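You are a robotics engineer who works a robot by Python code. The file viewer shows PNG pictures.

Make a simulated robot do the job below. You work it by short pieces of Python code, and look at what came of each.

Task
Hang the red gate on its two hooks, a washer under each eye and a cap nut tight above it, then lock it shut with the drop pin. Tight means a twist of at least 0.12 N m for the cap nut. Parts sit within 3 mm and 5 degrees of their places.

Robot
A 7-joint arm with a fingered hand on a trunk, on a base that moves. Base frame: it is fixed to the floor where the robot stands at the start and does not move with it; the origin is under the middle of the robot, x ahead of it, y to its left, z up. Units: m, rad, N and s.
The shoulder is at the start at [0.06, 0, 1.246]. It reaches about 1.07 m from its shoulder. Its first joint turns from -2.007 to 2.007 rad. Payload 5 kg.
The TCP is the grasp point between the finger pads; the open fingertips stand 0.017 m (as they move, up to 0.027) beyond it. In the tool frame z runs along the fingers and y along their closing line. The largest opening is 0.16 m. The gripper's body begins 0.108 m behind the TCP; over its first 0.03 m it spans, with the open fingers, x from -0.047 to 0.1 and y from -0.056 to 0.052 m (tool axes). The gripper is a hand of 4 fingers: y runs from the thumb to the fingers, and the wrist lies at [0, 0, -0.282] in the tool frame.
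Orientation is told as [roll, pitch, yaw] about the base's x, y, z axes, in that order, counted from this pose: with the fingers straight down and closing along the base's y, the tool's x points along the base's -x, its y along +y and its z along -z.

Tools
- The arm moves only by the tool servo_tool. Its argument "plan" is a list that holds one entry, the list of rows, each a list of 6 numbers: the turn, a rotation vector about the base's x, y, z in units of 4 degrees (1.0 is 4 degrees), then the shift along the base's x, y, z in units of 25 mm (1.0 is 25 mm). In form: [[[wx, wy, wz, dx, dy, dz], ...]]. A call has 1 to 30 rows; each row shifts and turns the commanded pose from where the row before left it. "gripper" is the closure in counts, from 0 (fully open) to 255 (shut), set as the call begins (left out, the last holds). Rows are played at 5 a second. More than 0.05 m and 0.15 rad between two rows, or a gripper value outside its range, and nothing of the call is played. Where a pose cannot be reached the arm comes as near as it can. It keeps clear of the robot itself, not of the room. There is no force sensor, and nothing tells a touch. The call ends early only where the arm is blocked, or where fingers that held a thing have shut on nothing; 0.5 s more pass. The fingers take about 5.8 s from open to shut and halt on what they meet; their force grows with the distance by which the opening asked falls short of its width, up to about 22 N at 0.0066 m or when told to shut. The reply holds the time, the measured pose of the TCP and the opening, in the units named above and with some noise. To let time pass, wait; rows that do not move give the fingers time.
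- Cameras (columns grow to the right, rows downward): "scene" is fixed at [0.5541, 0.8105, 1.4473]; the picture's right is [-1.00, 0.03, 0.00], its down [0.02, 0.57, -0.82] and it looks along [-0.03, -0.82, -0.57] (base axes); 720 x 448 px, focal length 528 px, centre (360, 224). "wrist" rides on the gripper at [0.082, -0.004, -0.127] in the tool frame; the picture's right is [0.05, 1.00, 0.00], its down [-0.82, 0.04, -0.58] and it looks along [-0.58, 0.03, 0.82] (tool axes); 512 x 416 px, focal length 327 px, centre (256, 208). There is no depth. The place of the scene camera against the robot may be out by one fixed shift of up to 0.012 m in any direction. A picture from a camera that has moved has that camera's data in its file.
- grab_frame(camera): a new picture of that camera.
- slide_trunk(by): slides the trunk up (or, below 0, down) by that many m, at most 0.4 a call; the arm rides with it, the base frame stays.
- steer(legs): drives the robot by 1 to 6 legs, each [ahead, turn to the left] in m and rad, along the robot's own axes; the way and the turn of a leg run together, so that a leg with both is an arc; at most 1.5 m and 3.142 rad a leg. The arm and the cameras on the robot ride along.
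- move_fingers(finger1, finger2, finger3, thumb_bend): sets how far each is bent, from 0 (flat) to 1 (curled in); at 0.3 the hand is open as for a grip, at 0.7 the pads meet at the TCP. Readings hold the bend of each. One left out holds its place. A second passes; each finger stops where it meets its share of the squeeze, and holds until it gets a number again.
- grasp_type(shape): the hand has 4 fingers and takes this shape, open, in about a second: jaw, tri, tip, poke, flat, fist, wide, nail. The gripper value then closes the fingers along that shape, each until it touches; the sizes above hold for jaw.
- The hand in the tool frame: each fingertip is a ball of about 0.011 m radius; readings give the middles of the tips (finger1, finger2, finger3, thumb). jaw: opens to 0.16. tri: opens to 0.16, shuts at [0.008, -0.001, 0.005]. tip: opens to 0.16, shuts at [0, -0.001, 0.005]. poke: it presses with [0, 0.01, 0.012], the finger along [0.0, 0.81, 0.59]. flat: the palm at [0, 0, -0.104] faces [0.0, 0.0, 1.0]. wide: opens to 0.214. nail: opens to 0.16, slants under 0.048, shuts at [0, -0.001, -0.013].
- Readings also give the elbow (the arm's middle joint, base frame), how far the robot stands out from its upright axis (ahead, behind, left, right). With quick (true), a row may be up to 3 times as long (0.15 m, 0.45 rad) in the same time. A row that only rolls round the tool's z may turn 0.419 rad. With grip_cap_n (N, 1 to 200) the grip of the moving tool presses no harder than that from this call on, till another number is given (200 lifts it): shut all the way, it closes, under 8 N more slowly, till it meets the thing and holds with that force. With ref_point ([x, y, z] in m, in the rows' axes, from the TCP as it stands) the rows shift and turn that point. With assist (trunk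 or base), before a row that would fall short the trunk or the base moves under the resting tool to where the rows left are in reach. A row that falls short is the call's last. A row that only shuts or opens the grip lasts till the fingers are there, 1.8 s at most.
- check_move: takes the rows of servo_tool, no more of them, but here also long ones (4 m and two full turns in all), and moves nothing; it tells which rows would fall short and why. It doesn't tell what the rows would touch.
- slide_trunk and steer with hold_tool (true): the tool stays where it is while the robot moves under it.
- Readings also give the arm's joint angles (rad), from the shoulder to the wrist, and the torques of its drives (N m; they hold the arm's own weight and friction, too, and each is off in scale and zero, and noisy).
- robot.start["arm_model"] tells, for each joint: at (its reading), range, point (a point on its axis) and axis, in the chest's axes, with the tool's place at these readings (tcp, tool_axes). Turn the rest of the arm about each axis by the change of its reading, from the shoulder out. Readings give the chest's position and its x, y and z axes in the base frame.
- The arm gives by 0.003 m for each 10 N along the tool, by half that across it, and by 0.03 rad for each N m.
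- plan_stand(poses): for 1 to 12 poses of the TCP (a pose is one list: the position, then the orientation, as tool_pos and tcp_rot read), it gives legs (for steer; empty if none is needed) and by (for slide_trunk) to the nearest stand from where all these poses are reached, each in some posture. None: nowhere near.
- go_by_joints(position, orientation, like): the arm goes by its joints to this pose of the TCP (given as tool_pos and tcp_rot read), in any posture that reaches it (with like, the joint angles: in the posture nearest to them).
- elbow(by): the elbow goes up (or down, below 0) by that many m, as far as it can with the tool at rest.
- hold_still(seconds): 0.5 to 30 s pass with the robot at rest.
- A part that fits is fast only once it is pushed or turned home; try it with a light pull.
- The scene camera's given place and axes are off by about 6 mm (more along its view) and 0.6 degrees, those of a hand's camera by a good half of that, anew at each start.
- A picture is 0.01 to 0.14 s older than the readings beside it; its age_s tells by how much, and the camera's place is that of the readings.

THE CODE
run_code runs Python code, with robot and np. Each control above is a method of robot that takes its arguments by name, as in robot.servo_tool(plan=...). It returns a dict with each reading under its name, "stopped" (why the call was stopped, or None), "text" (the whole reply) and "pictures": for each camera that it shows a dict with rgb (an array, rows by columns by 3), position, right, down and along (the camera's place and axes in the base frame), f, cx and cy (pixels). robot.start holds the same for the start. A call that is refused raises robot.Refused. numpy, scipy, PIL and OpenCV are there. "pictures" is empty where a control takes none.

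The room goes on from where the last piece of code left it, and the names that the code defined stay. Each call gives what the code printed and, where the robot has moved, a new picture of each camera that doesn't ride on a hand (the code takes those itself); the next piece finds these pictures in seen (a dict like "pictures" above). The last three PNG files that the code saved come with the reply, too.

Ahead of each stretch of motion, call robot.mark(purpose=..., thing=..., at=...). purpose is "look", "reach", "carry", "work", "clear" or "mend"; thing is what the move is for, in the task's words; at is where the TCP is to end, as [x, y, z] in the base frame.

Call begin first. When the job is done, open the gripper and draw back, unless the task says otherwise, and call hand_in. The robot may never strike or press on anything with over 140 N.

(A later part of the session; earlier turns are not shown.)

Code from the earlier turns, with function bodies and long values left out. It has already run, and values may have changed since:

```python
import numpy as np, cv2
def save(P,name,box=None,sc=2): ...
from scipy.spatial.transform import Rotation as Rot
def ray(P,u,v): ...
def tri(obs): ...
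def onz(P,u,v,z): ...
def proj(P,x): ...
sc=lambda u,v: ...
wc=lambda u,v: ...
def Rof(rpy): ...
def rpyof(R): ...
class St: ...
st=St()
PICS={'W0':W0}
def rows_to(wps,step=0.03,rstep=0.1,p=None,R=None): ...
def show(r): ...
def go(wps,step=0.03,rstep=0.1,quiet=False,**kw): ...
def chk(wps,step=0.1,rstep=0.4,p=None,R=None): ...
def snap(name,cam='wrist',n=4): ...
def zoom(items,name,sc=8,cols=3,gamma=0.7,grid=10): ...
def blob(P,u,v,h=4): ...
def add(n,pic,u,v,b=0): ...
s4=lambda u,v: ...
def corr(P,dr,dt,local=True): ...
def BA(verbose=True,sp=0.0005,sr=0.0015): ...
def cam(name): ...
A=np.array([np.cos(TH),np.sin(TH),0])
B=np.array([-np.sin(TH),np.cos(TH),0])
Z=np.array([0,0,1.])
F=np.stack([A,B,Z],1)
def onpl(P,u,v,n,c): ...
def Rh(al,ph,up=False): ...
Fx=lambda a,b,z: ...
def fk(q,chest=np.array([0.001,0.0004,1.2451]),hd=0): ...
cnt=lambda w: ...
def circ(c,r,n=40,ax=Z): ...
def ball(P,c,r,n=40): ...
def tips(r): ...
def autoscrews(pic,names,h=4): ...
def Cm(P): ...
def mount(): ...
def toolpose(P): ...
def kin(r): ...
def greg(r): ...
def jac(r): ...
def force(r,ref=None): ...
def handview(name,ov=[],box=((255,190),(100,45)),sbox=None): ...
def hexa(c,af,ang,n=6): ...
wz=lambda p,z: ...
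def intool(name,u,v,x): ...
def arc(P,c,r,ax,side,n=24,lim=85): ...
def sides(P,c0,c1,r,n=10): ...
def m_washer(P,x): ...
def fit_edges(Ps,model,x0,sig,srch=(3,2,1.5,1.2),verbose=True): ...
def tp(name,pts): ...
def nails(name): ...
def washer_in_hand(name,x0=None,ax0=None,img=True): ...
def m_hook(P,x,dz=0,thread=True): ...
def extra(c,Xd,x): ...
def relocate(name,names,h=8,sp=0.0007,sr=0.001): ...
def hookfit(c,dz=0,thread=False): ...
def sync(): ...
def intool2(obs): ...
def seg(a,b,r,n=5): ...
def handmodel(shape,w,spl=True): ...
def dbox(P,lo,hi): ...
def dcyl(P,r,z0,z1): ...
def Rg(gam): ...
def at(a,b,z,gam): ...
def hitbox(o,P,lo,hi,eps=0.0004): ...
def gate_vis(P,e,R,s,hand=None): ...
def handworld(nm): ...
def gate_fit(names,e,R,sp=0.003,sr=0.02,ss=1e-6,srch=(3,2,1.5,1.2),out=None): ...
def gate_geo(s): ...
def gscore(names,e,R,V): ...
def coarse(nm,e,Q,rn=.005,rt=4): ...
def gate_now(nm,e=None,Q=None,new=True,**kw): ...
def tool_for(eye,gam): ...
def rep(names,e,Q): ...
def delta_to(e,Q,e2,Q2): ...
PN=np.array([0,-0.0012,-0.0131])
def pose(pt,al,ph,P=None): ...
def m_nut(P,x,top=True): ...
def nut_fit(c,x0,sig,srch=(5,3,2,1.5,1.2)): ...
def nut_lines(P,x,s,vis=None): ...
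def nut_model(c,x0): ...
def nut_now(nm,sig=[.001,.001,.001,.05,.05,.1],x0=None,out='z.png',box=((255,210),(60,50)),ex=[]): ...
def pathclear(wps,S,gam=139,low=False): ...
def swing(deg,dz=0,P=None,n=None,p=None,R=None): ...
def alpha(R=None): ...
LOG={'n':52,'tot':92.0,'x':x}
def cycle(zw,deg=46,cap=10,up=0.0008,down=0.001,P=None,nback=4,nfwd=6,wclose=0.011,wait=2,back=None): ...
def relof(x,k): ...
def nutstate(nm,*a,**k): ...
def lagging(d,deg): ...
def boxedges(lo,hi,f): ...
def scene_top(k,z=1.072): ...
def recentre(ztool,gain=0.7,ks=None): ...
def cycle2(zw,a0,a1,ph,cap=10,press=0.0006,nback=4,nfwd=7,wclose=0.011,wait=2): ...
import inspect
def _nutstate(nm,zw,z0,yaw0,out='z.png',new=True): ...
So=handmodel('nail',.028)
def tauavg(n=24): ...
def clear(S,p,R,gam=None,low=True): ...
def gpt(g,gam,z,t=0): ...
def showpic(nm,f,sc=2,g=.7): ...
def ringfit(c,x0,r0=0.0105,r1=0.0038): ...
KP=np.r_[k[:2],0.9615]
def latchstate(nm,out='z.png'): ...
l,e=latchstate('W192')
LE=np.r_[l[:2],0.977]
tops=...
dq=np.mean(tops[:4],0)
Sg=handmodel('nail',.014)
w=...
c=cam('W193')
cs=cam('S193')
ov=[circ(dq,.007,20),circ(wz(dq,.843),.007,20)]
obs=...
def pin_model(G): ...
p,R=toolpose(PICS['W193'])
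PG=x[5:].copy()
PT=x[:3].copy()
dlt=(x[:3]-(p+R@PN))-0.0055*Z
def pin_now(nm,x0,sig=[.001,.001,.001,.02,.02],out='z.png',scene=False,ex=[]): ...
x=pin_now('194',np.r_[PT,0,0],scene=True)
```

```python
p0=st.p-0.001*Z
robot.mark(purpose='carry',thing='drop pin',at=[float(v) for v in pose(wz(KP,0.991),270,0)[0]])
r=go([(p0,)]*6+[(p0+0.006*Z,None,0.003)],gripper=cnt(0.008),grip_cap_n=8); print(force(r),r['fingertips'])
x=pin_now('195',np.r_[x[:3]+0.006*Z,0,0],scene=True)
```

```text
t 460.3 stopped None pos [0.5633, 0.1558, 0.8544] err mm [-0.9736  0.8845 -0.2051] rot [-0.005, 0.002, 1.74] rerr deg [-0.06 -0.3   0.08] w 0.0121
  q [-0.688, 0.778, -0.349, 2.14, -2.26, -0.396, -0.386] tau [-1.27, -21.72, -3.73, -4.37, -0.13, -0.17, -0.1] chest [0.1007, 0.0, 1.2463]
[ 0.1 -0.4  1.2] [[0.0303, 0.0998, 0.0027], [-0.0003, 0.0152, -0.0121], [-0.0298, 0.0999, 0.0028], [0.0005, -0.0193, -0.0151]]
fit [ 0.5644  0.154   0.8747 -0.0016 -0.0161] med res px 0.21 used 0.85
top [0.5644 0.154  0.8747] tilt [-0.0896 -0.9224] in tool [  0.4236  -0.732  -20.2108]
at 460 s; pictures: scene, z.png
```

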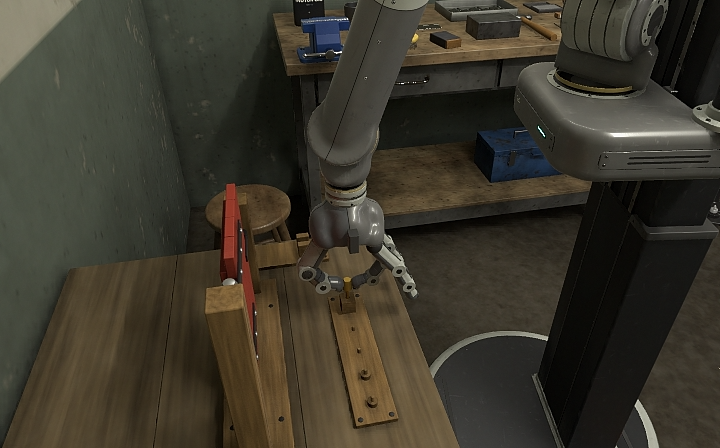

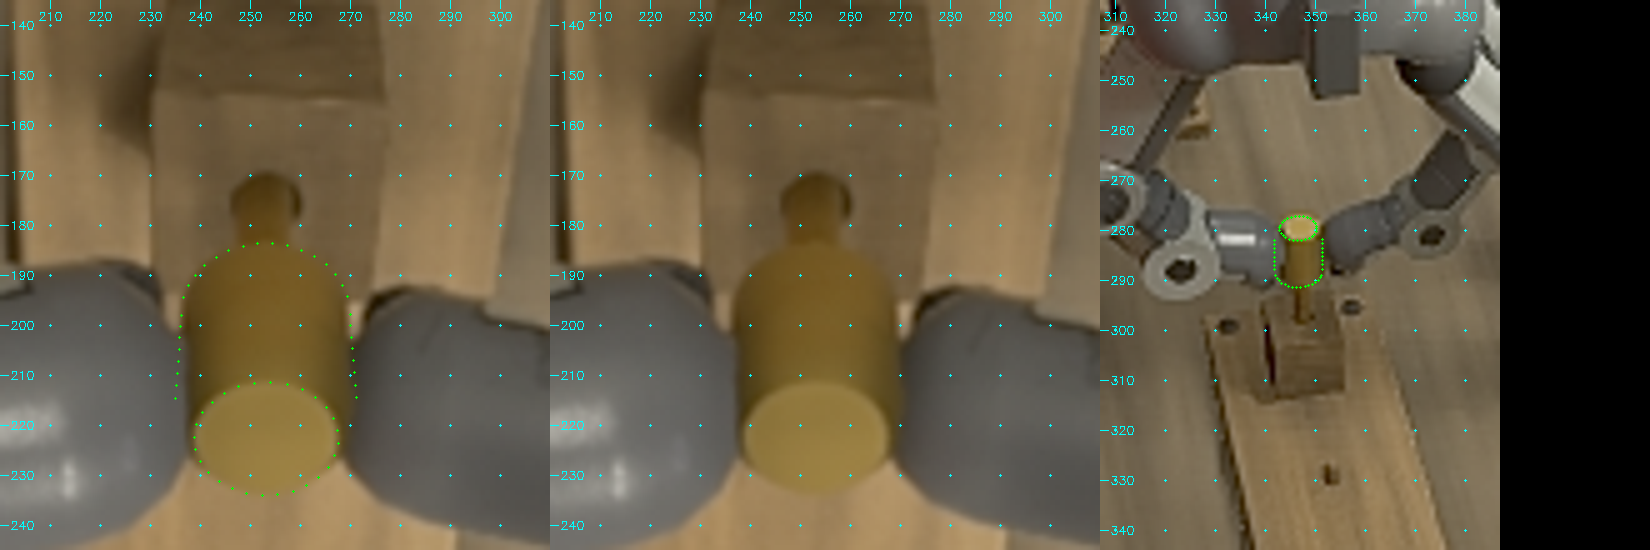

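```python
Sg=handmodel('nail',.014)
w=[(st.p+0.026*Z,None,0.009),pose(Fx(0.592,0.05,0.96),270,0),pose(Fx(0.622,0.03,1.03),270,0),pose(Fx(0.69,0.023,1.042),270,0)+(0.024,)]
mn=pathclear(w,Sg,269.3,True); assert min(v for k_,v in mn.items() if k_!='pin')>5
r=go(w); print(force(r))
p,R=toolpose(PICS['W195']); TT=R.T@(x[:3]-p)
snap('W196'); p,R=toolpose(PICS['W196']); t0=p+R@TT
x=pin_now('196',np.r_[t0,0,0],scene=True,ex=[t0-0.06*Z])
```

```text
clear {'post': 212, 'lpost': 25, 'sill': 75, 'uphook': 175, 'gate': 12, 'keeper': 63, 'lnut': 189, 'pin': 3}
t 463.3 stopped None pos [0.6732, 0.1379, 1.0291] err mm [-2.0896  0.2103  0.2   ] rot [-0.006, 0.003, 1.739] rerr deg [-0.11 -0.37  0.03] w 0.0116
  q [-0.759, 0.606, -0.63, 1.847, -2.417, -0.974, -0.014] tau [-1.26, -22.8, -4.7, -8.19, -0.24, -0.1, -0.2] chest [0.0993, -0.0003, 1.246]
[ 0.6 -0.1 -1. ]
fit [ 0.6746  0.1363  1.0501  0.0063 -0.0315] med res px 0.32 used 0.84
top [0.6746 0.1363 1.0501] tilt [ 0.3628 -1.8058] in tool [  0.9753  -0.5766 -20.845 ]
at 463 s; pictures: scene, z.png
```

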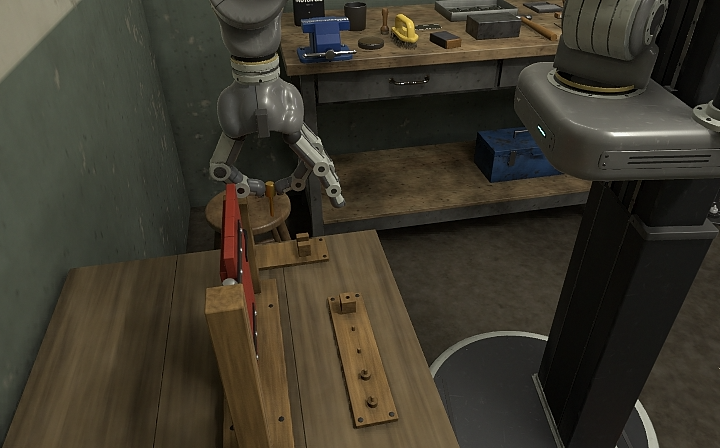

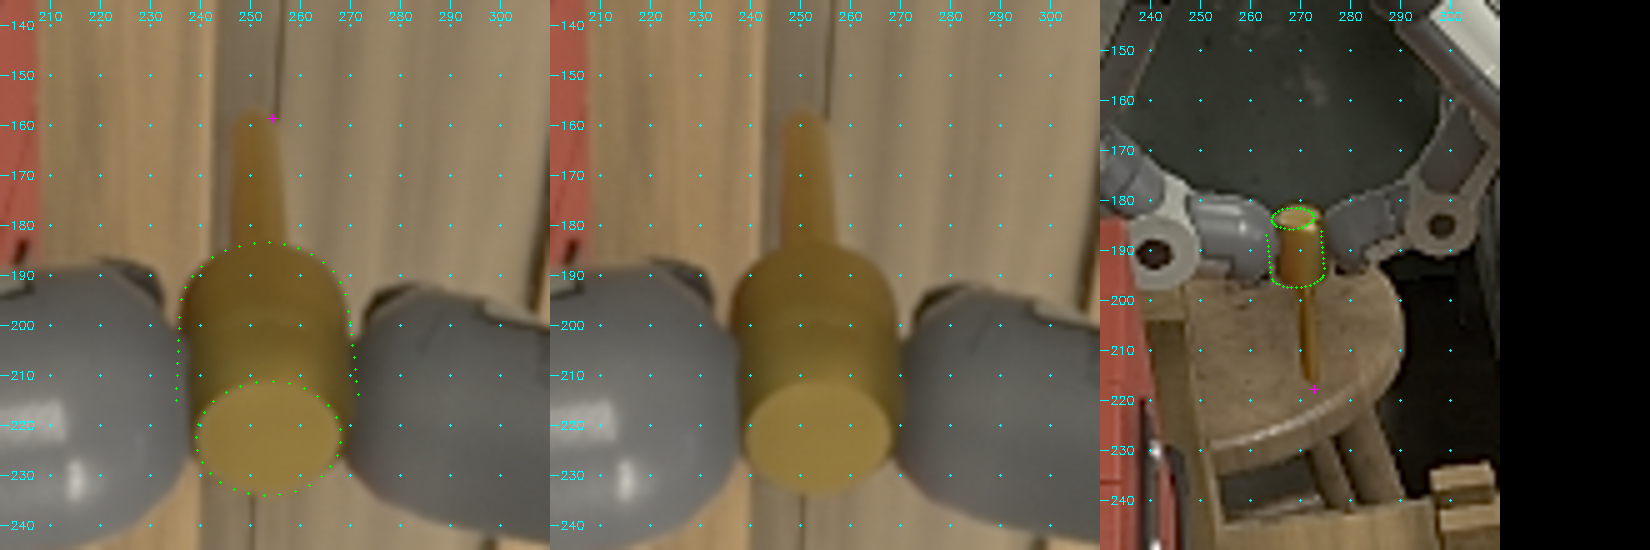

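```python
c=cam('W196');cs=cam('S196');p,R=toolpose(PICS['W196'])
def pin_full(P,x):
    ax=Rot.from_rotvec([x[3],x[4],0]).apply(Z);t=x[:3].copy();L,rs,rt=x[5:8]
    if P is cs: t=t+x[8]*np.array(P['right'])+x[9]*np.array(P['down'])
    return [circ(t,PG[0],28,ax),arc(P,t-ax*PG[2],PG[1],ax,'near',16,70),arc(P,t-ax*L,rt,ax,'near',10,60)]+sides(P,t-ax*(.03 if P is cs else .037),t-ax*(L-.005),rs,12)
xf=fit_edges([c,cs],pin_full,np.r_[t0,0,-.035,.058,.003,.002,.001,0],[.0005,.0005,.0005,.04,.04,.003,.0005,.001,.002,.002],srch=(3,2,1.5,1.2))
print(np.degrees(xf[3:5]))
zoom([(c,(253,190),(25,45),pin_full(c,xf)),(c,(253,190),(25,45)),(cs,(270,200),(20,45),pin_full(cs,xf)),(cs,(270,200),(20,45))],'z.png',8,4,0.7)
showpic('W196','w.png')
```

```text
fit [ 0.6745  0.1368  1.0495  0.0067 -0.0379  0.058   0.0027  0.0017  0.0018 -0.001 ] med res px 0.17 used 0.92
[ 0.3842 -2.1699]
at 463 s; pictures: z.png, w.png
```

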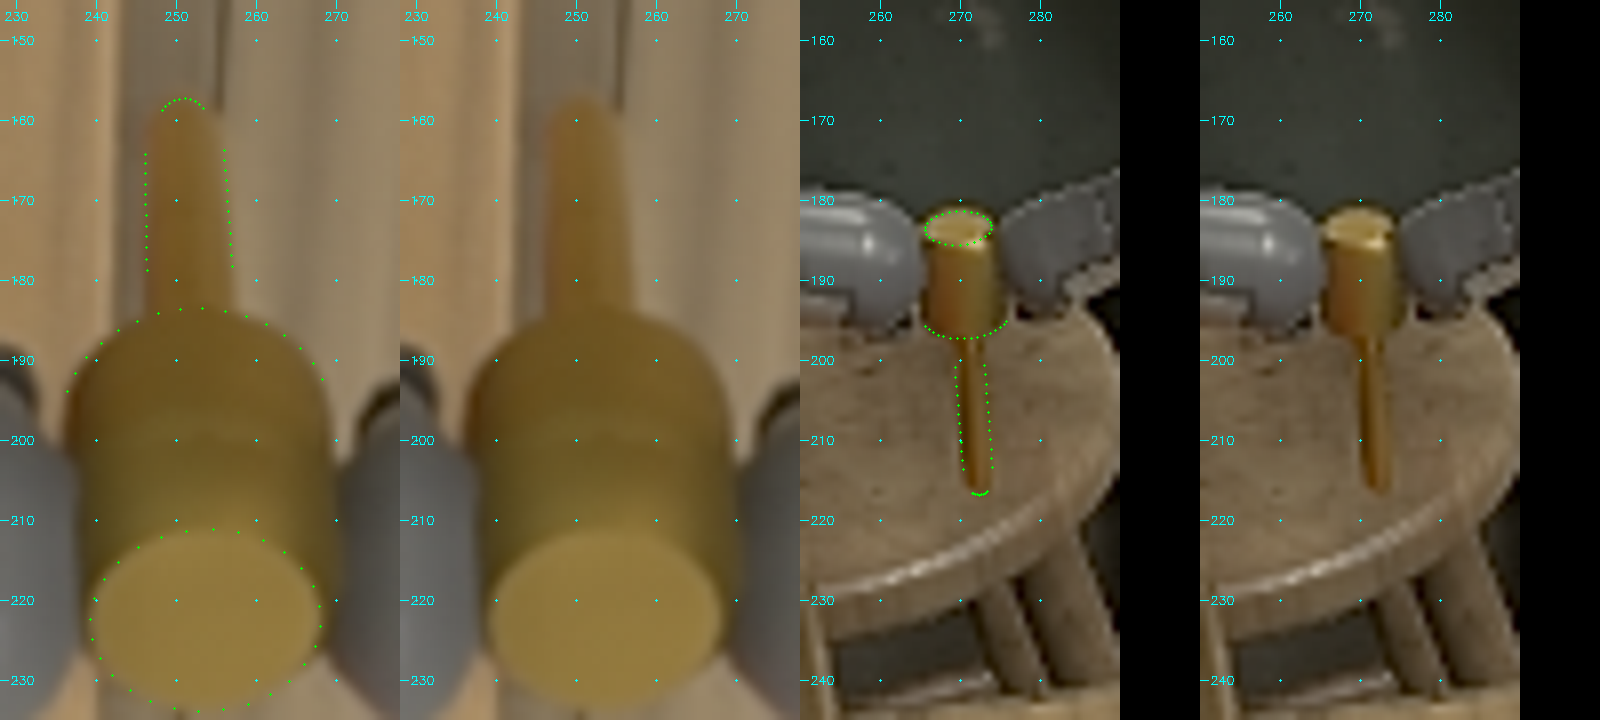

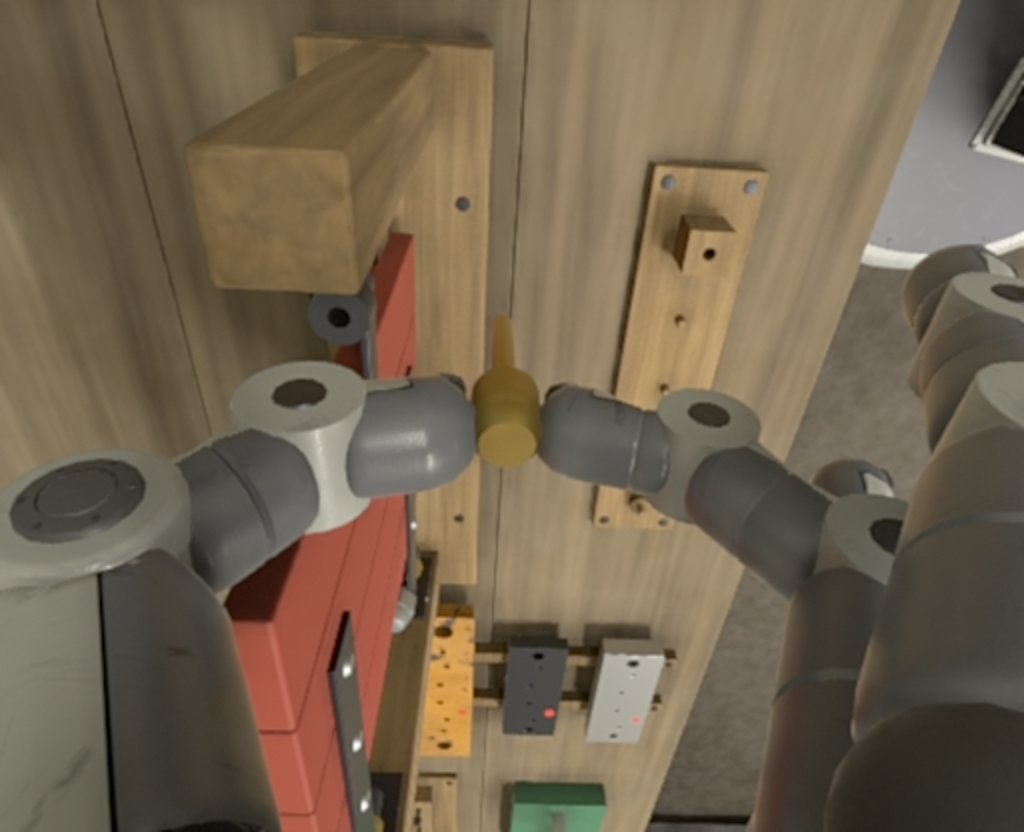

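View /workdir/runs/start0/z.png

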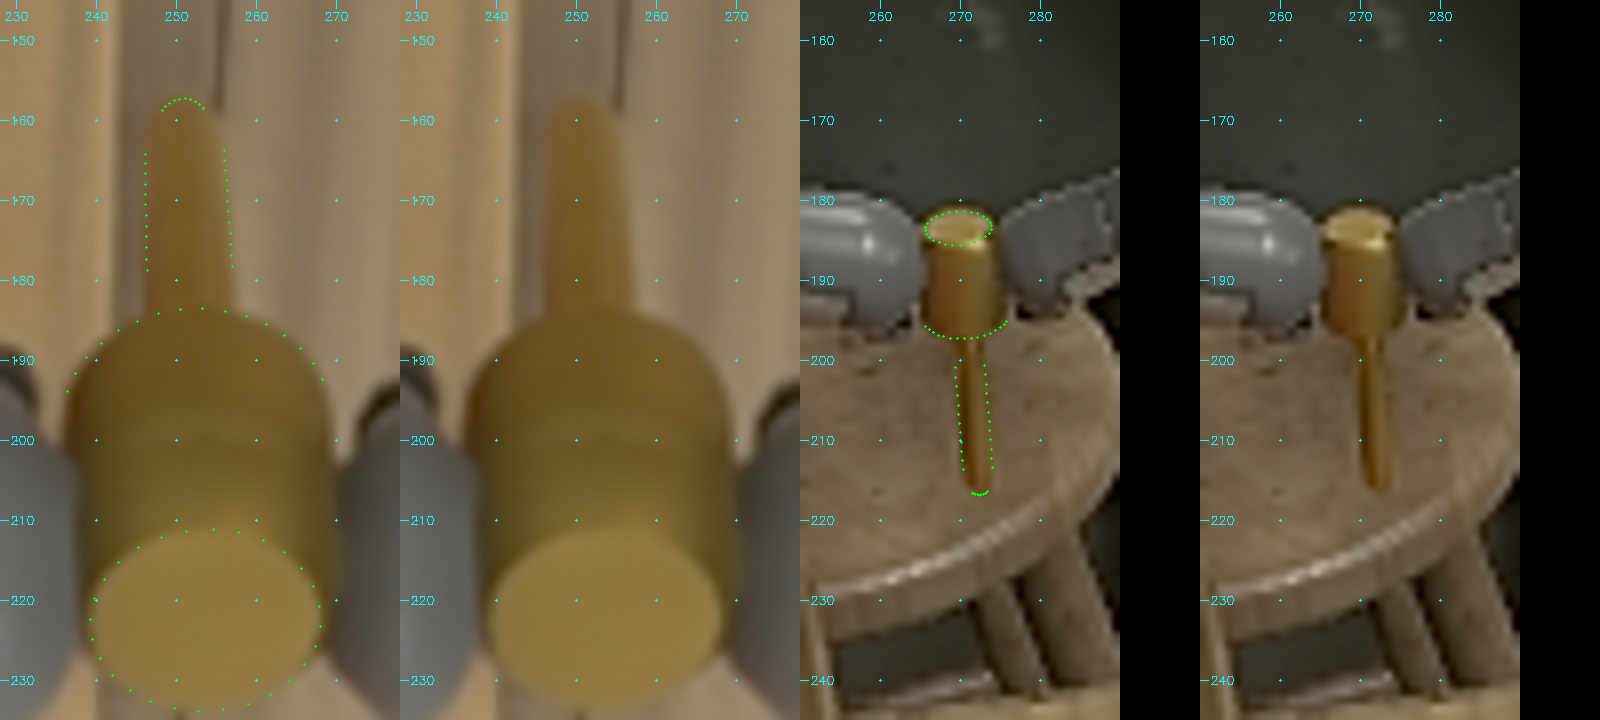

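```python
Q=Rot.from_rotvec([xf[3],xf[4],0]).as_matrix()
TIP=R.T@(xf[:3]-Q[:,2]*xf[5]-p); TT=R.T@(xf[:3]-p); print(TIP,TT)
l,ml=ringfit(c,LE,.0095,.0036); print('eye now',l[:2],'before',LE)
print(tri([(c,*proj(c,np.r_[l[:2],.977])),(cam('W192'),*proj(cam('W192'),LE))]))
Rp=Q.T@st.R
err=(p+R@TIP)-(st.p+st.R@TIP); print('err',err*1000)
tg=np.r_[(l[:2]+LE[:2])/2,0.981]-err
tp=lambda t:(t-Rp@TIP,Rp)
w=[tp(tg-0.012*A-0.004*B+0.006*Z)+(0.02,),tp(tg+0.002*Z-0.002*A),tp(tg)]
mn=pathclear(w,Sg,269.3,True); assert min(v for k_,v in mn.items() if k_!='pin')>5
r=go(w); print(force(r))
def pin_w(nm,ring=True):
    snap('W'+nm);c=cam('W'+nm);p,R=toolpose(PICS['W'+nm]); tip=p+R@TIP; top=p+R@TT; ax=(top-tip)/np.linalg.norm(top-tip)
    ov=[circ(top,PG[0],28,ax),arc(c,top-ax*PG[2],PG[1],ax,'near',16,70),arc(c,tip,.0017,ax,'near',8,60)]+sides(c,top-ax*.037,tip+ax*.005,.0027,8)
    m2=lambda P,x:[a_ for a_ in np.split(circ(np.r_[x[:2],.977],.0095,48),8) if abs((a_.mean(0)-np.r_[x[:2],.977])@A)>.006]
    sel=[i for i,a_ in enumerate(np.split(circ(np.zeros(3),.0095,48),8)) if abs(a_.mean(0)@A)>.005]
    m2=lambda P,x:[np.split(circ(np.r_[x[:2],.977],.0095,48),8)[i] for i in sel]
    e=fit_edges(c,m2,LOG.get('eye',LE[:2]),[.002,.002],srch=(3,2,1.5,1.2)); LOG['eye']=e
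    print('tip',tip,'eye',e,'tip-eye (a,b,z) mm',((tip-np.r_[e,.977])@F*1000).round(1),'eye-keeper',((np.r_[e,0]-wz(KP,0)+.0008*A)@F*1000).round(1))
    zoom([(c,(253,180),(40,55),ov+m2(c,e)+[circ(np.r_[e,.977],.0036,16)]),(c,(253,180),(40,55))],'z.png',8,2,0.6)
    return tip,e
tip,e=pin_w('197')
```

```text
[ 0.0004 -0.0023  0.0378] [ 0.0005 -0.0005 -0.0202]
fit [0.7245 0.1551 0.0094 0.0036] med res px 0.08 used 0.97
eye now [0.7245 0.1551] before [0.7235 0.1541 0.977 ]
(array([0.7238, 0.1534, 0.9802]), array([0.0001, 0.0001]))
err [-0.9124 -0.5834  0.4171]
clear {'post': 200, 'lpost': 21, 'sill': 193, 'uphook': 159, 'gate': 12, 'keeper': 58, 'lnut': 223, 'pin': 151}
t 464.5 stopped None pos [0.7223, 0.1556, 1.0175] err mm [-1.7152  0.2068 -0.935 ] rot [0.032, -0.003, 1.738] rerr deg [ 0.25 -0.33 -0.03] w 0.0116
  q [-0.682, 0.747, -0.586, 1.621, -2.353, -1.122, 0.059] tau [-0.79, -26.53, -5.17, -8.61, -0.12, -0.1, -0.18] chest [0.0995, -0.0002, 1.246]
[ 0.2 -0.1 -0.9]
fit [0.7241 0.1545] med res px 0.17 used 0.69
tip [0.7243 0.1542 0.9808] eye [0.7241 0.1545] tip-eye (a,b,z) mm [ 0.2 -0.4  3.8] eye-keeper [-2.5  0.2  0. ]
at 465 s; pictures: scene, z.png
```

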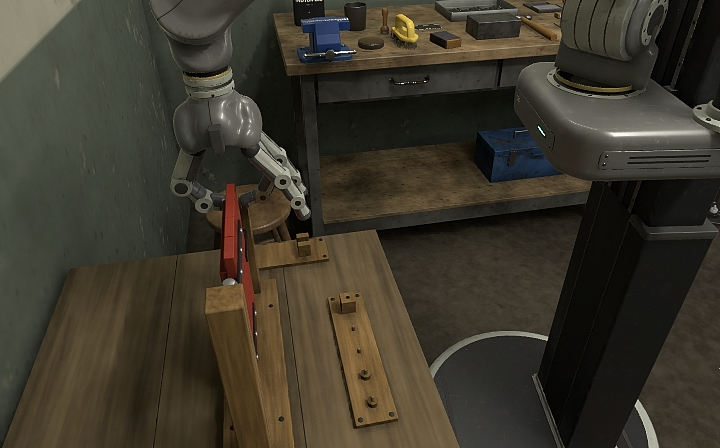

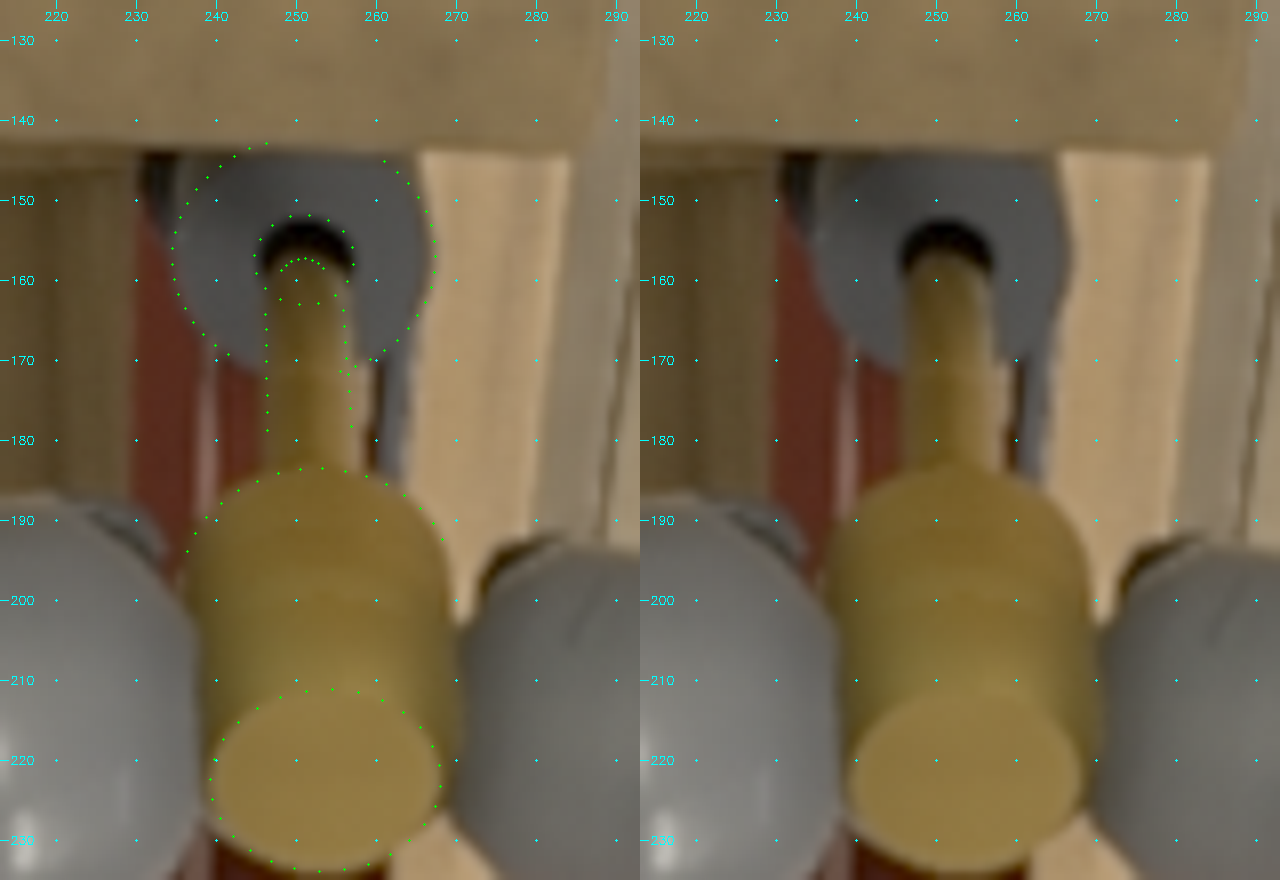

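```python
rf=st.last;p0=st.p.copy()
r=go([(p0+0.0003*B-0.003*Z,),(p0+0.0003*B-0.011*Z,None,0.003)]); print(force(r,rf))
tip,e=pin_w('198')
```

```text
t 465.6 stopped None pos [0.7224, 0.1555, 1.0076] err mm [-1.5651 -0.189   0.165 ] rot [0.031, -0.003, 1.738] rerr deg [ 0.26 -0.39 -0.03] w 0.0116
  q [-0.681, 0.761, -0.581, 1.627, -2.349, -1.1, 0.045] tau [0.17, -25.16, -5.33, -8.8, -0.13, -0.13, -0.26] chest [0.0994, -0.0002, 1.246]
[-0.5  0.7  1.9]
fit [0.7234 0.1542] med res px 0.27 used 0.67
tip [0.7227 0.1557 0.969 ] eye [0.7234 0.1542] tip-eye (a,b,z) mm [-0.5  1.5 -8. ] eye-keeper [-3.2  0.   0. ]
at 466 s; pictures: scene, z.png
```

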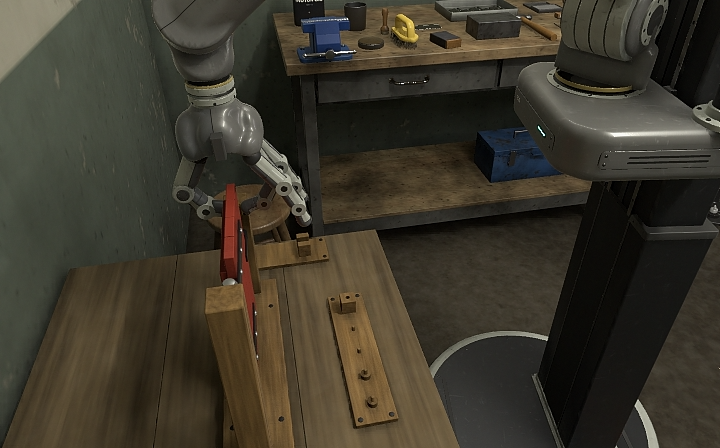

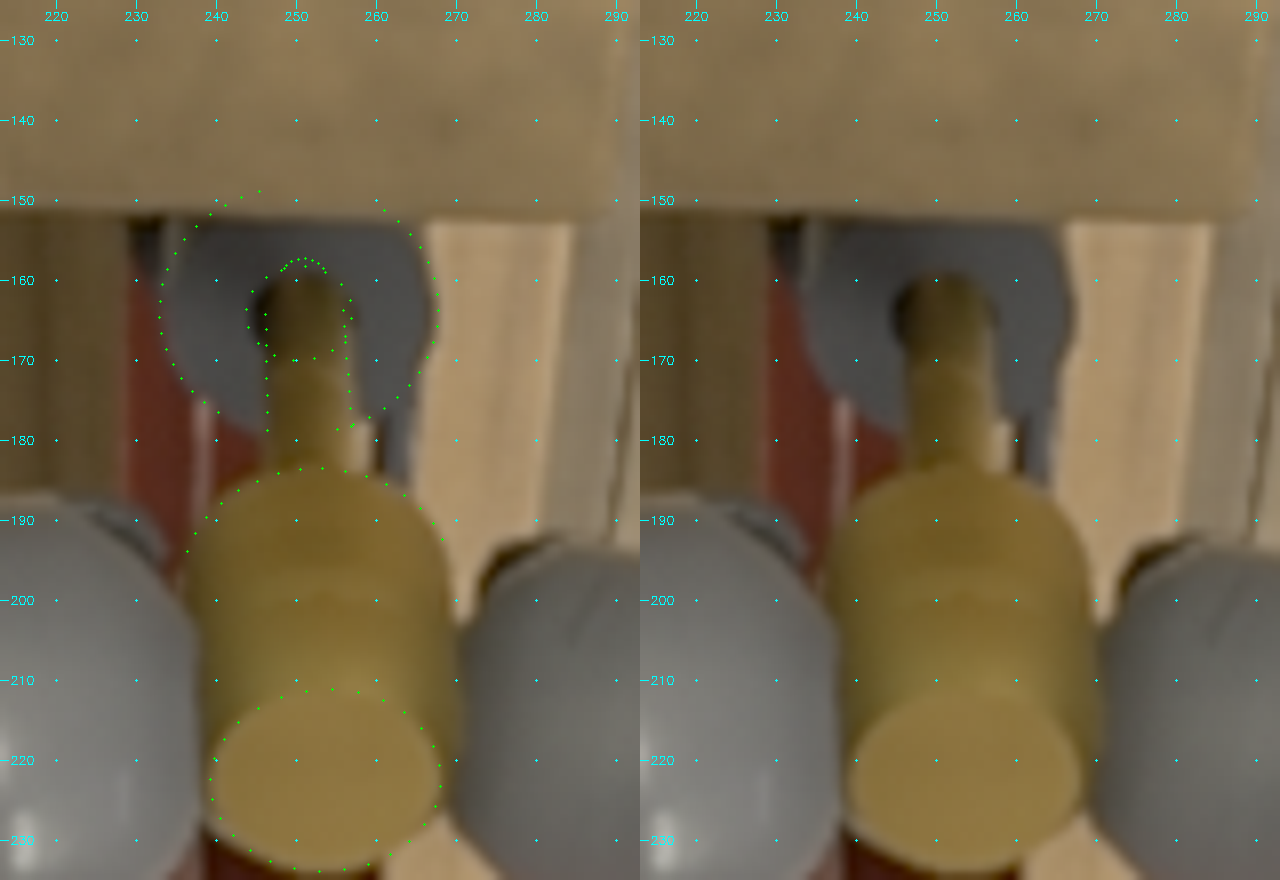

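```python
p0=st.p.copy()
robot.mark(purpose='work',thing='drop pin',at=[float(v) for v in p0+0.0036*A-0.03*Z])
r=go([(p0+0.0037*A-0.0005*B-0.003*Z,None,0.0017)]); print(force(r,rf))
LOG['eye']=LOG['eye']+0.003*A[:2]
tip,e=pin_w('199')
c=cam('W199'); print(proj(c,KP-0.0008*A),proj(c,wz(tip,.9615)))
```

```text
t 466.7 stopped None pos [0.724, 0.1564, 1.0047] err mm [-3.6967  0.5862  0.265 ] rot [0.031, -0.003, 1.738] rerr deg [ 0.26 -0.39 -0.03] w 0.0116
  q [-0.675, 0.773, -0.578, 1.614, -2.344, -1.1, 0.042] tau [-0.78, -25.5, -5.18, -9.25, -0.14, -0.09, -0.11] chest [0.0994, -0.0002, 1.246]
[-0.5 -0.   1.7]
fit [0.7256 0.1559] med res px 0.11 used 0.69
tip [0.7262 0.1559 0.9666] eye [0.7256 0.1559] tip-eye (a,b,z) mm [  0.6  -0.  -10.4] eye-keeper [-0.8  1.3  0. ]
[250.3509 153.9042] [250.6401 155.8886]
at 467 s; pictures: scene, z.png
```

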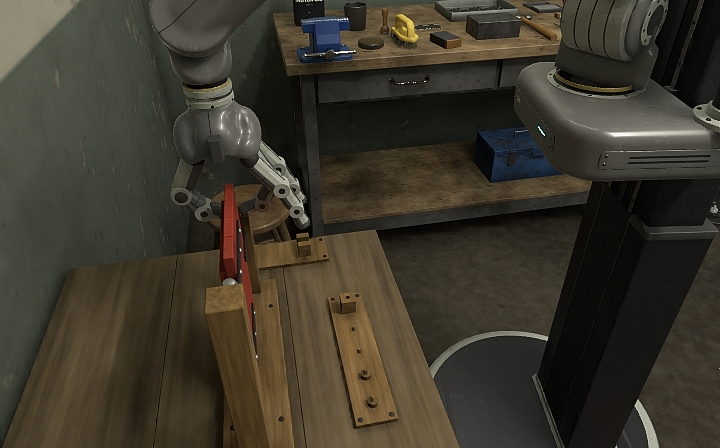

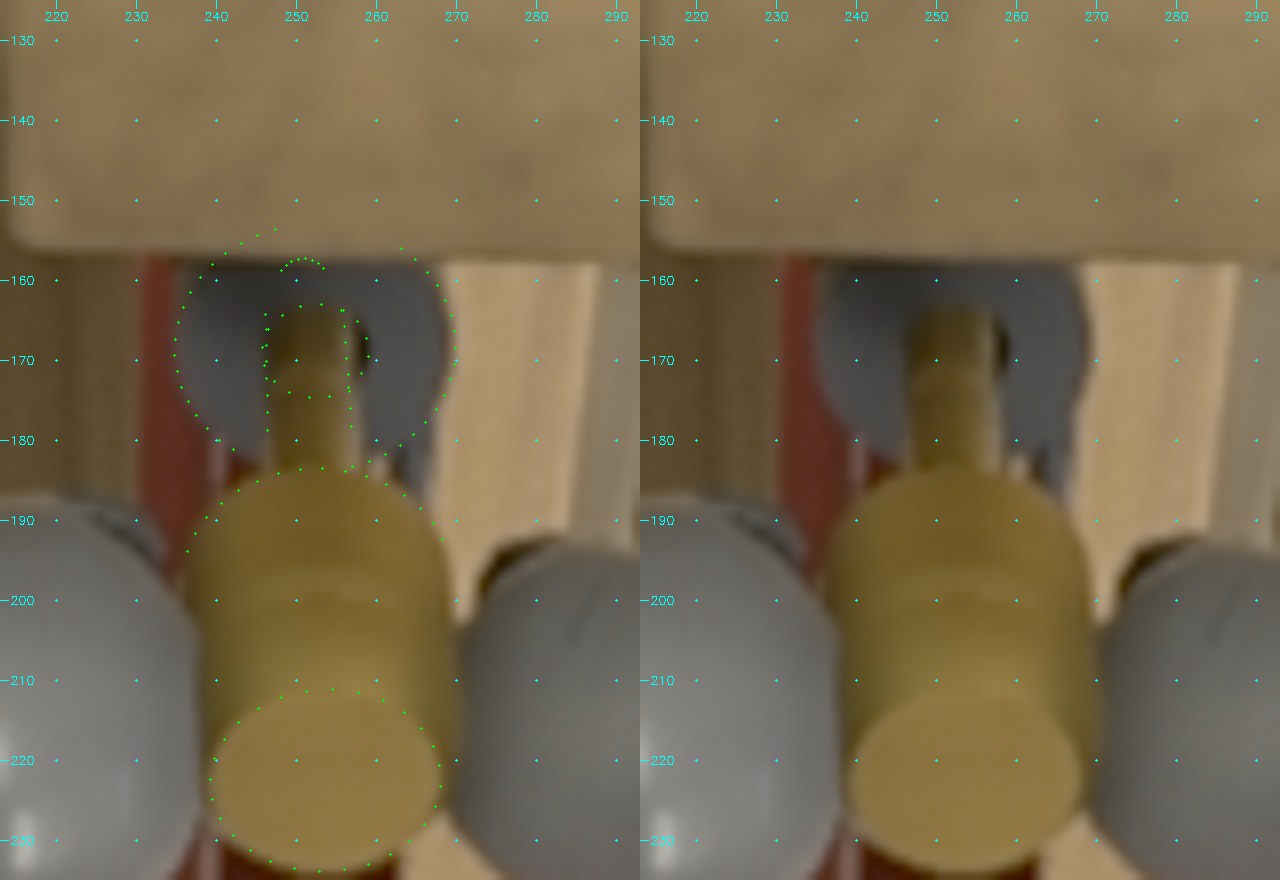

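```python
p0=st.p.copy()
r=go([(p0+0.0004*A-0.003*Z,),(p0+0.0004*A-0.0095*Z,None,0.0025)]); print(force(r,rf))
tip,e=pin_w('200')
```

```text
t 467.8 stopped None pos [0.7262, 0.1552, 0.9941] err mm [-1.8911 -0.6806 -0.835 ] rot [0.031, -0.003, 1.738] rerr deg [ 0.26 -0.39 -0.03] w 0.0116
  q [-0.67, 0.791, -0.572, 1.611, -2.339, -1.086, 0.031] tau [0.03, -27.24, -5.55, -8.48, -0.14, -0.1, -0.18] chest [0.0995, -0.0001, 1.246]
[-0.3  0.6 -0.3]
fit [0.7273 0.1548] med res px 0.24 used 0.75
tip [0.728  0.1553 0.9561] eye [0.7273 0.1548] tip-eye (a,b,z) mm [  0.7   0.4 -20.9] eye-keeper [ 0.7 -0.1  0. ]
at 468 s; pictures: scene, z.png
```

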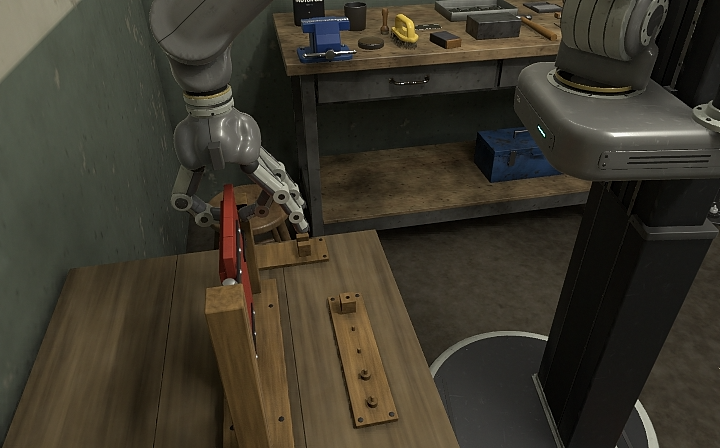

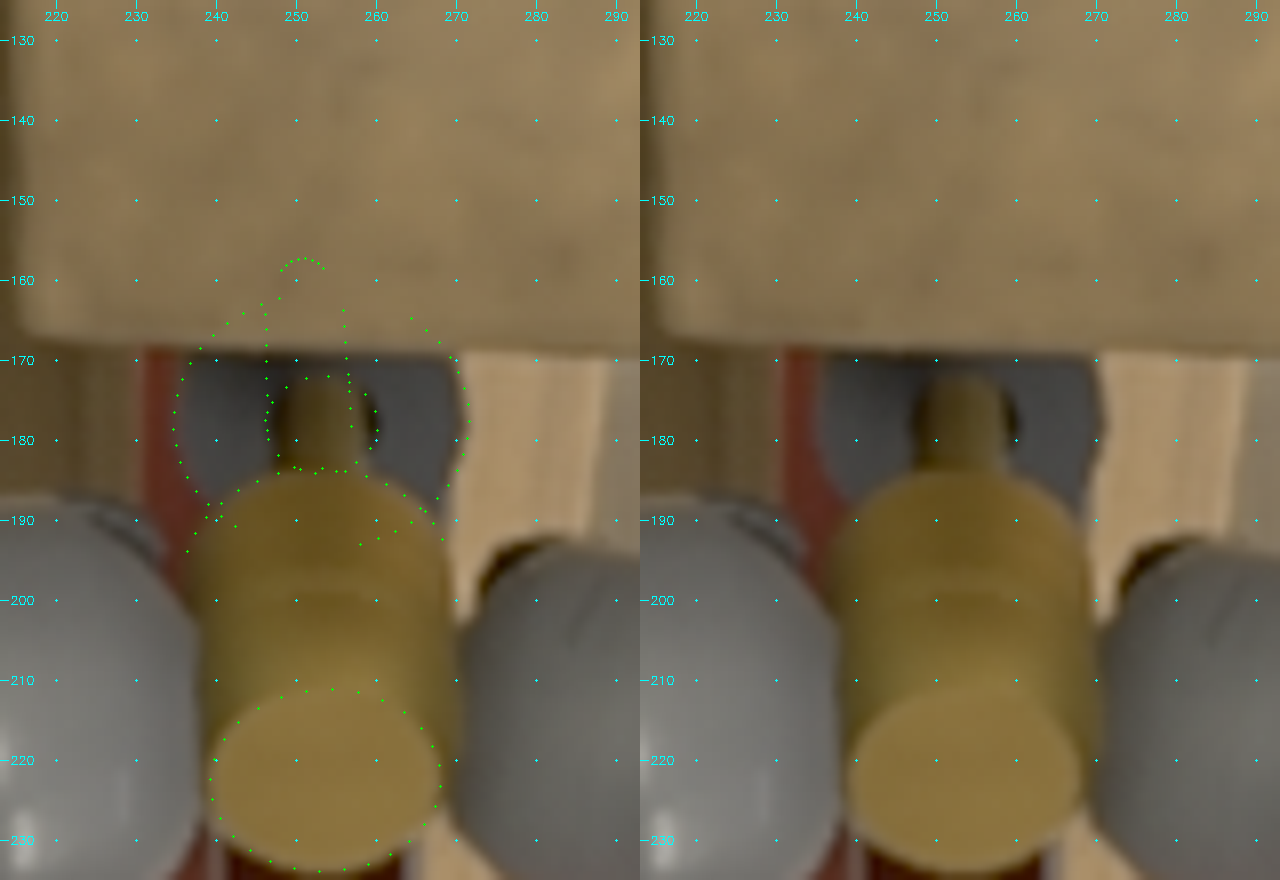

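```python
p0=st.p.copy(); rf=st.last
w=[(p0-0.0005*A-0.012*Z,None,0.004),(p0-0.0005*A-0.0172*Z,None,0.002)]
mn=pathclear(w,Sg,270,True); assert min(mn.values())>5
r=go(w); print(force(r),force(r,rf))
tip,e=pin_w('201'); showpic('W201','w.png')
```

```text
clear {'post': 195, 'lpost': 14, 'sill': 153, 'uphook': 146, 'gate': 8, 'keeper': 19, 'lnut': 207, 'pin': 116}
t 469.5 stopped None pos [0.7255, 0.1567, 0.9773] err mm [-2.0981  0.9029 -0.435 ] rot [0.031, -0.003, 1.738] rerr deg [ 0.26 -0.39 -0.03] w 0.0113
  q [-0.665, 0.817, -0.562, 1.616, -2.332, -1.052, 0.01] tau [-0.49, -26.75, -5.32, -8.32, -0.11, -0.1, -0.23] chest [0.0995, -0.0002, 1.246]
[ 0.   0.  -0.1] [ 0.  -0.4  1.2]
fit [0.7279 0.1552] med res px 0.26 used 0.72
tip [0.7277 0.1572 0.9402] eye [0.7279 0.1552] tip-eye (a,b,z) mm [  0.1   2.1 -36.8] eye-keeper [1.4 0.2 0. ]
at 469 s; pictures: scene, z.png, w.png
```

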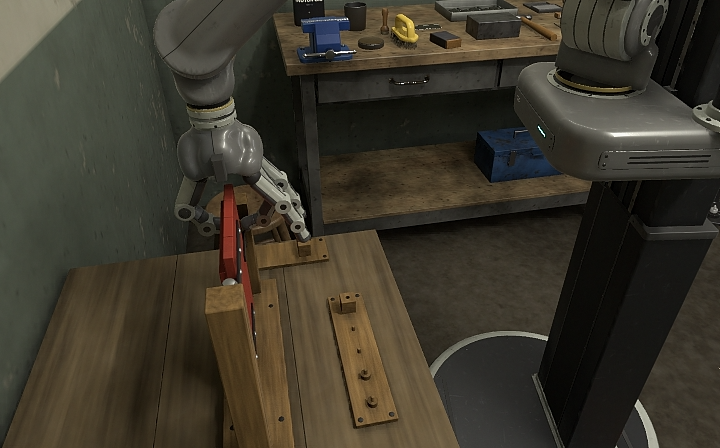

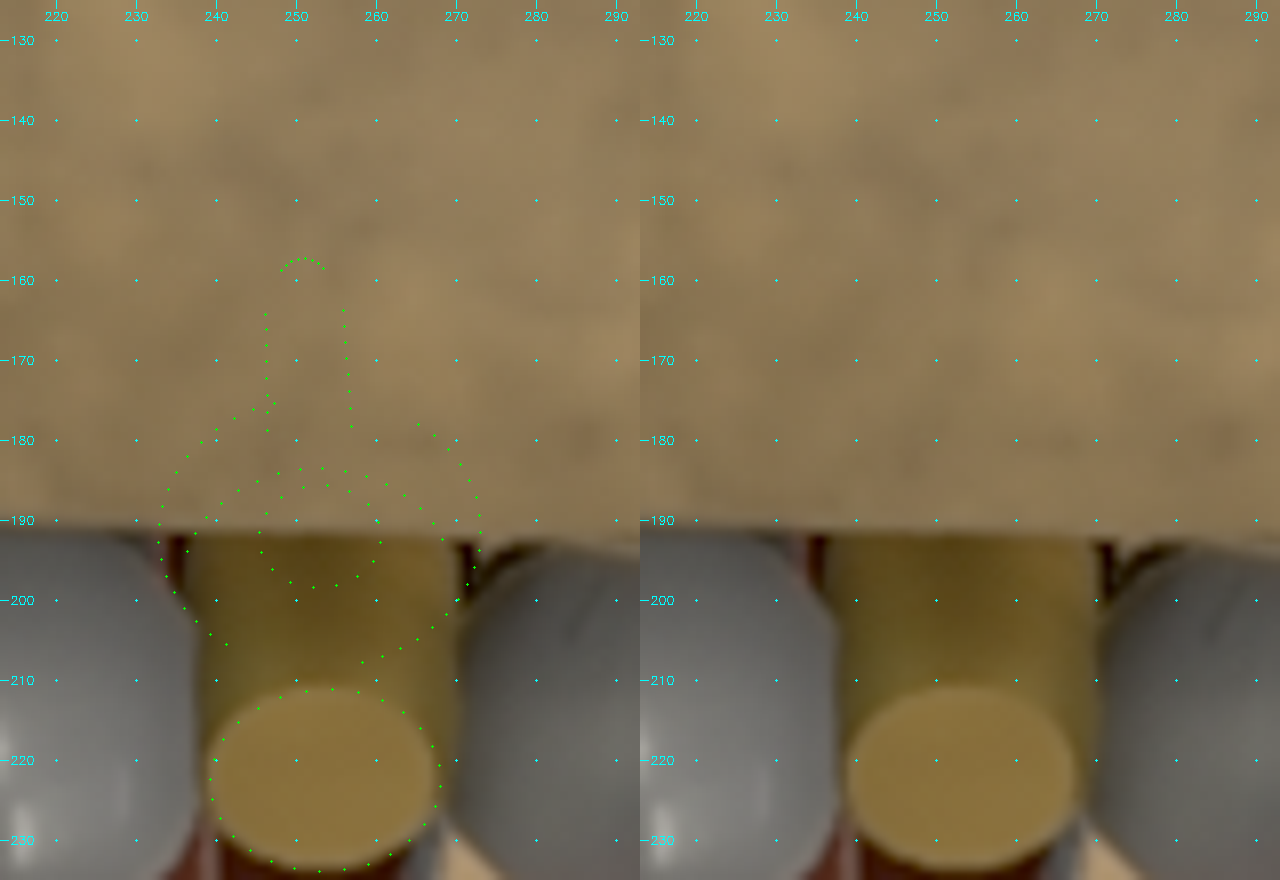

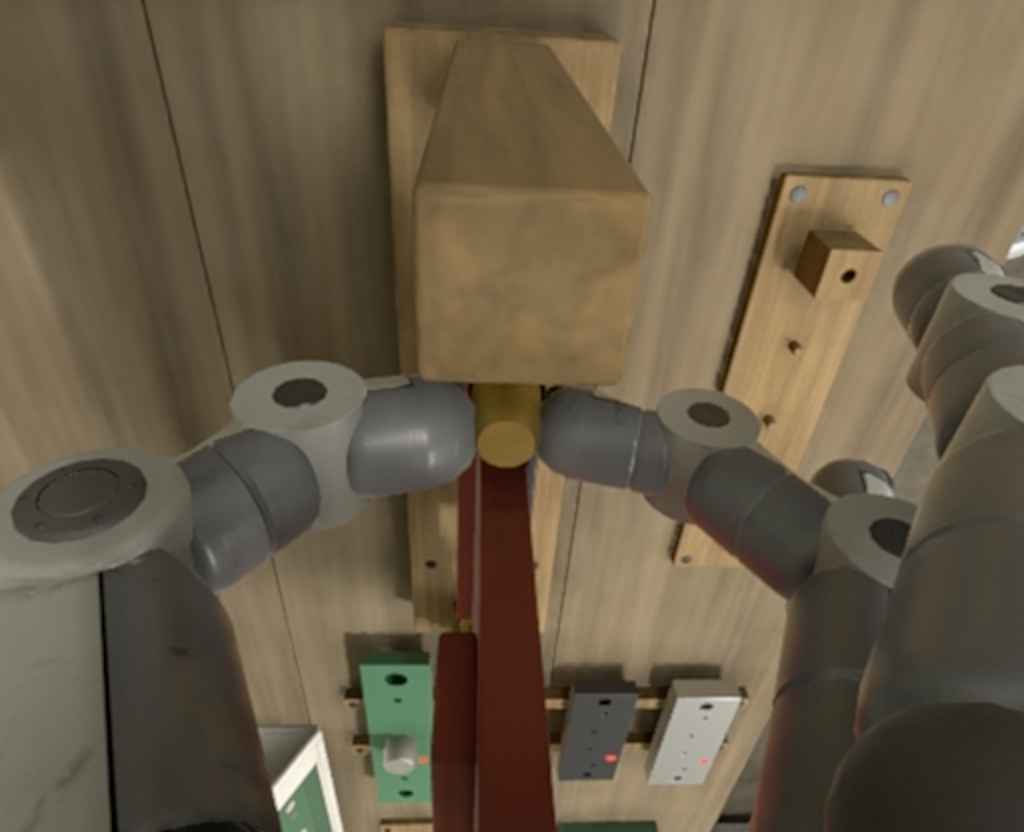

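```python
p0=st.p.copy(); rf=st.last
r=go([(p0-0.0005*B-0.0028*Z,None,0.0015)]); print(force(r),force(r,rf))
tip,e=pin_w('202')
```

```text
t 470.1 stopped None pos [0.7259, 0.1568, 0.9754] err mm [-1.7816  1.4958  0.465 ] rot [0.031, -0.003, 1.738] rerr deg [ 0.26 -0.39 -0.03] w 0.0113
  q [-0.665, 0.82, -0.562, 1.616, -2.33, -1.047, 0.007] tau [-0.28, -26.36, -5.35, -8.12, -0.13, -0.11, -0.2] chest [0.0994, -0.0002, 1.246]
[-0.   0.2  0.6] [-0.   0.2  0.7]
fit [0.7272 0.154 ] med res px 0.37 used 0.64
tip [0.7274 0.1568 0.9377] eye [0.7272 0.154 ] tip-eye (a,b,z) mm [  0.6   2.8 -39.3] eye-keeper [ 0.5 -0.8  0. ]
at 470 s; pictures: scene, z.png
```

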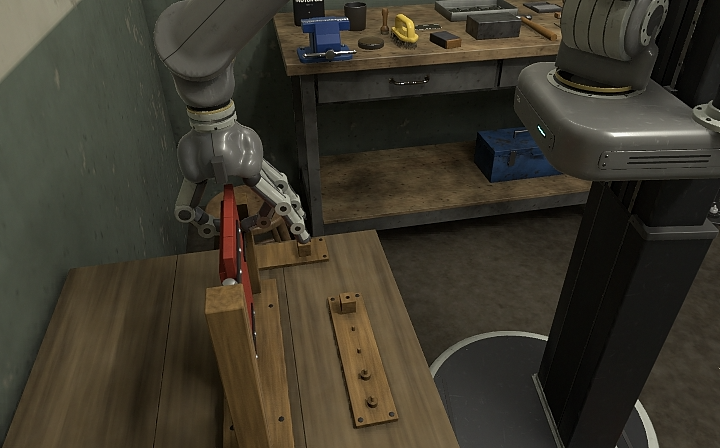

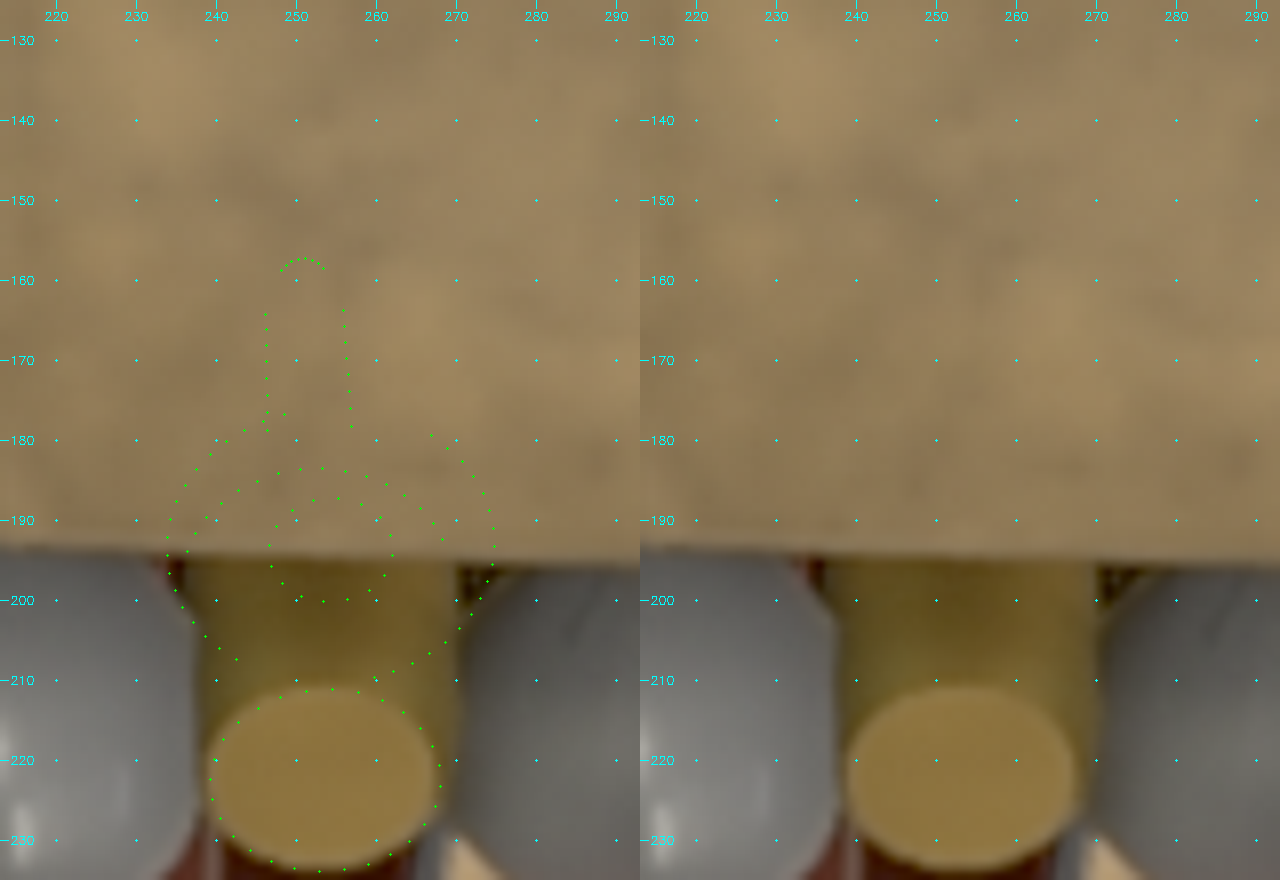

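```python
p0=st.p.copy()
r=go([(p0-0.0005*B-0.0022*Z,None,0.0012)]); print(force(r),force(r,rf))
tip,e=pin_w('203')
```

```text
t 470.8 stopped None pos [0.7256, 0.1571, 0.9737] err mm [-2.165   2.2888  0.965 ] rot [0.028, -0.002, 1.739] rerr deg [ 0.23 -0.57  0.02] w 0.0118
  q [-0.661, 0.822, -0.56, 1.616, -2.328, -1.044, 0.002] tau [0.18, -25.22, -5.92, -6.76, -0.51, 0.01, -0.1] chest [0.099, -0.0001, 1.2461]
[-0.3  1.7  2.9] [-0.3  1.6  3. ]
fit [0.7273 0.1527] med res px 0.3 used 0.53
tip [0.7274 0.154  0.937 ] eye [0.7273 0.1527] tip-eye (a,b,z) mm [  0.3   1.3 -40. ] eye-keeper [ 0.4 -2.1  0. ]
at 471 s; pictures: scene, z.png
```

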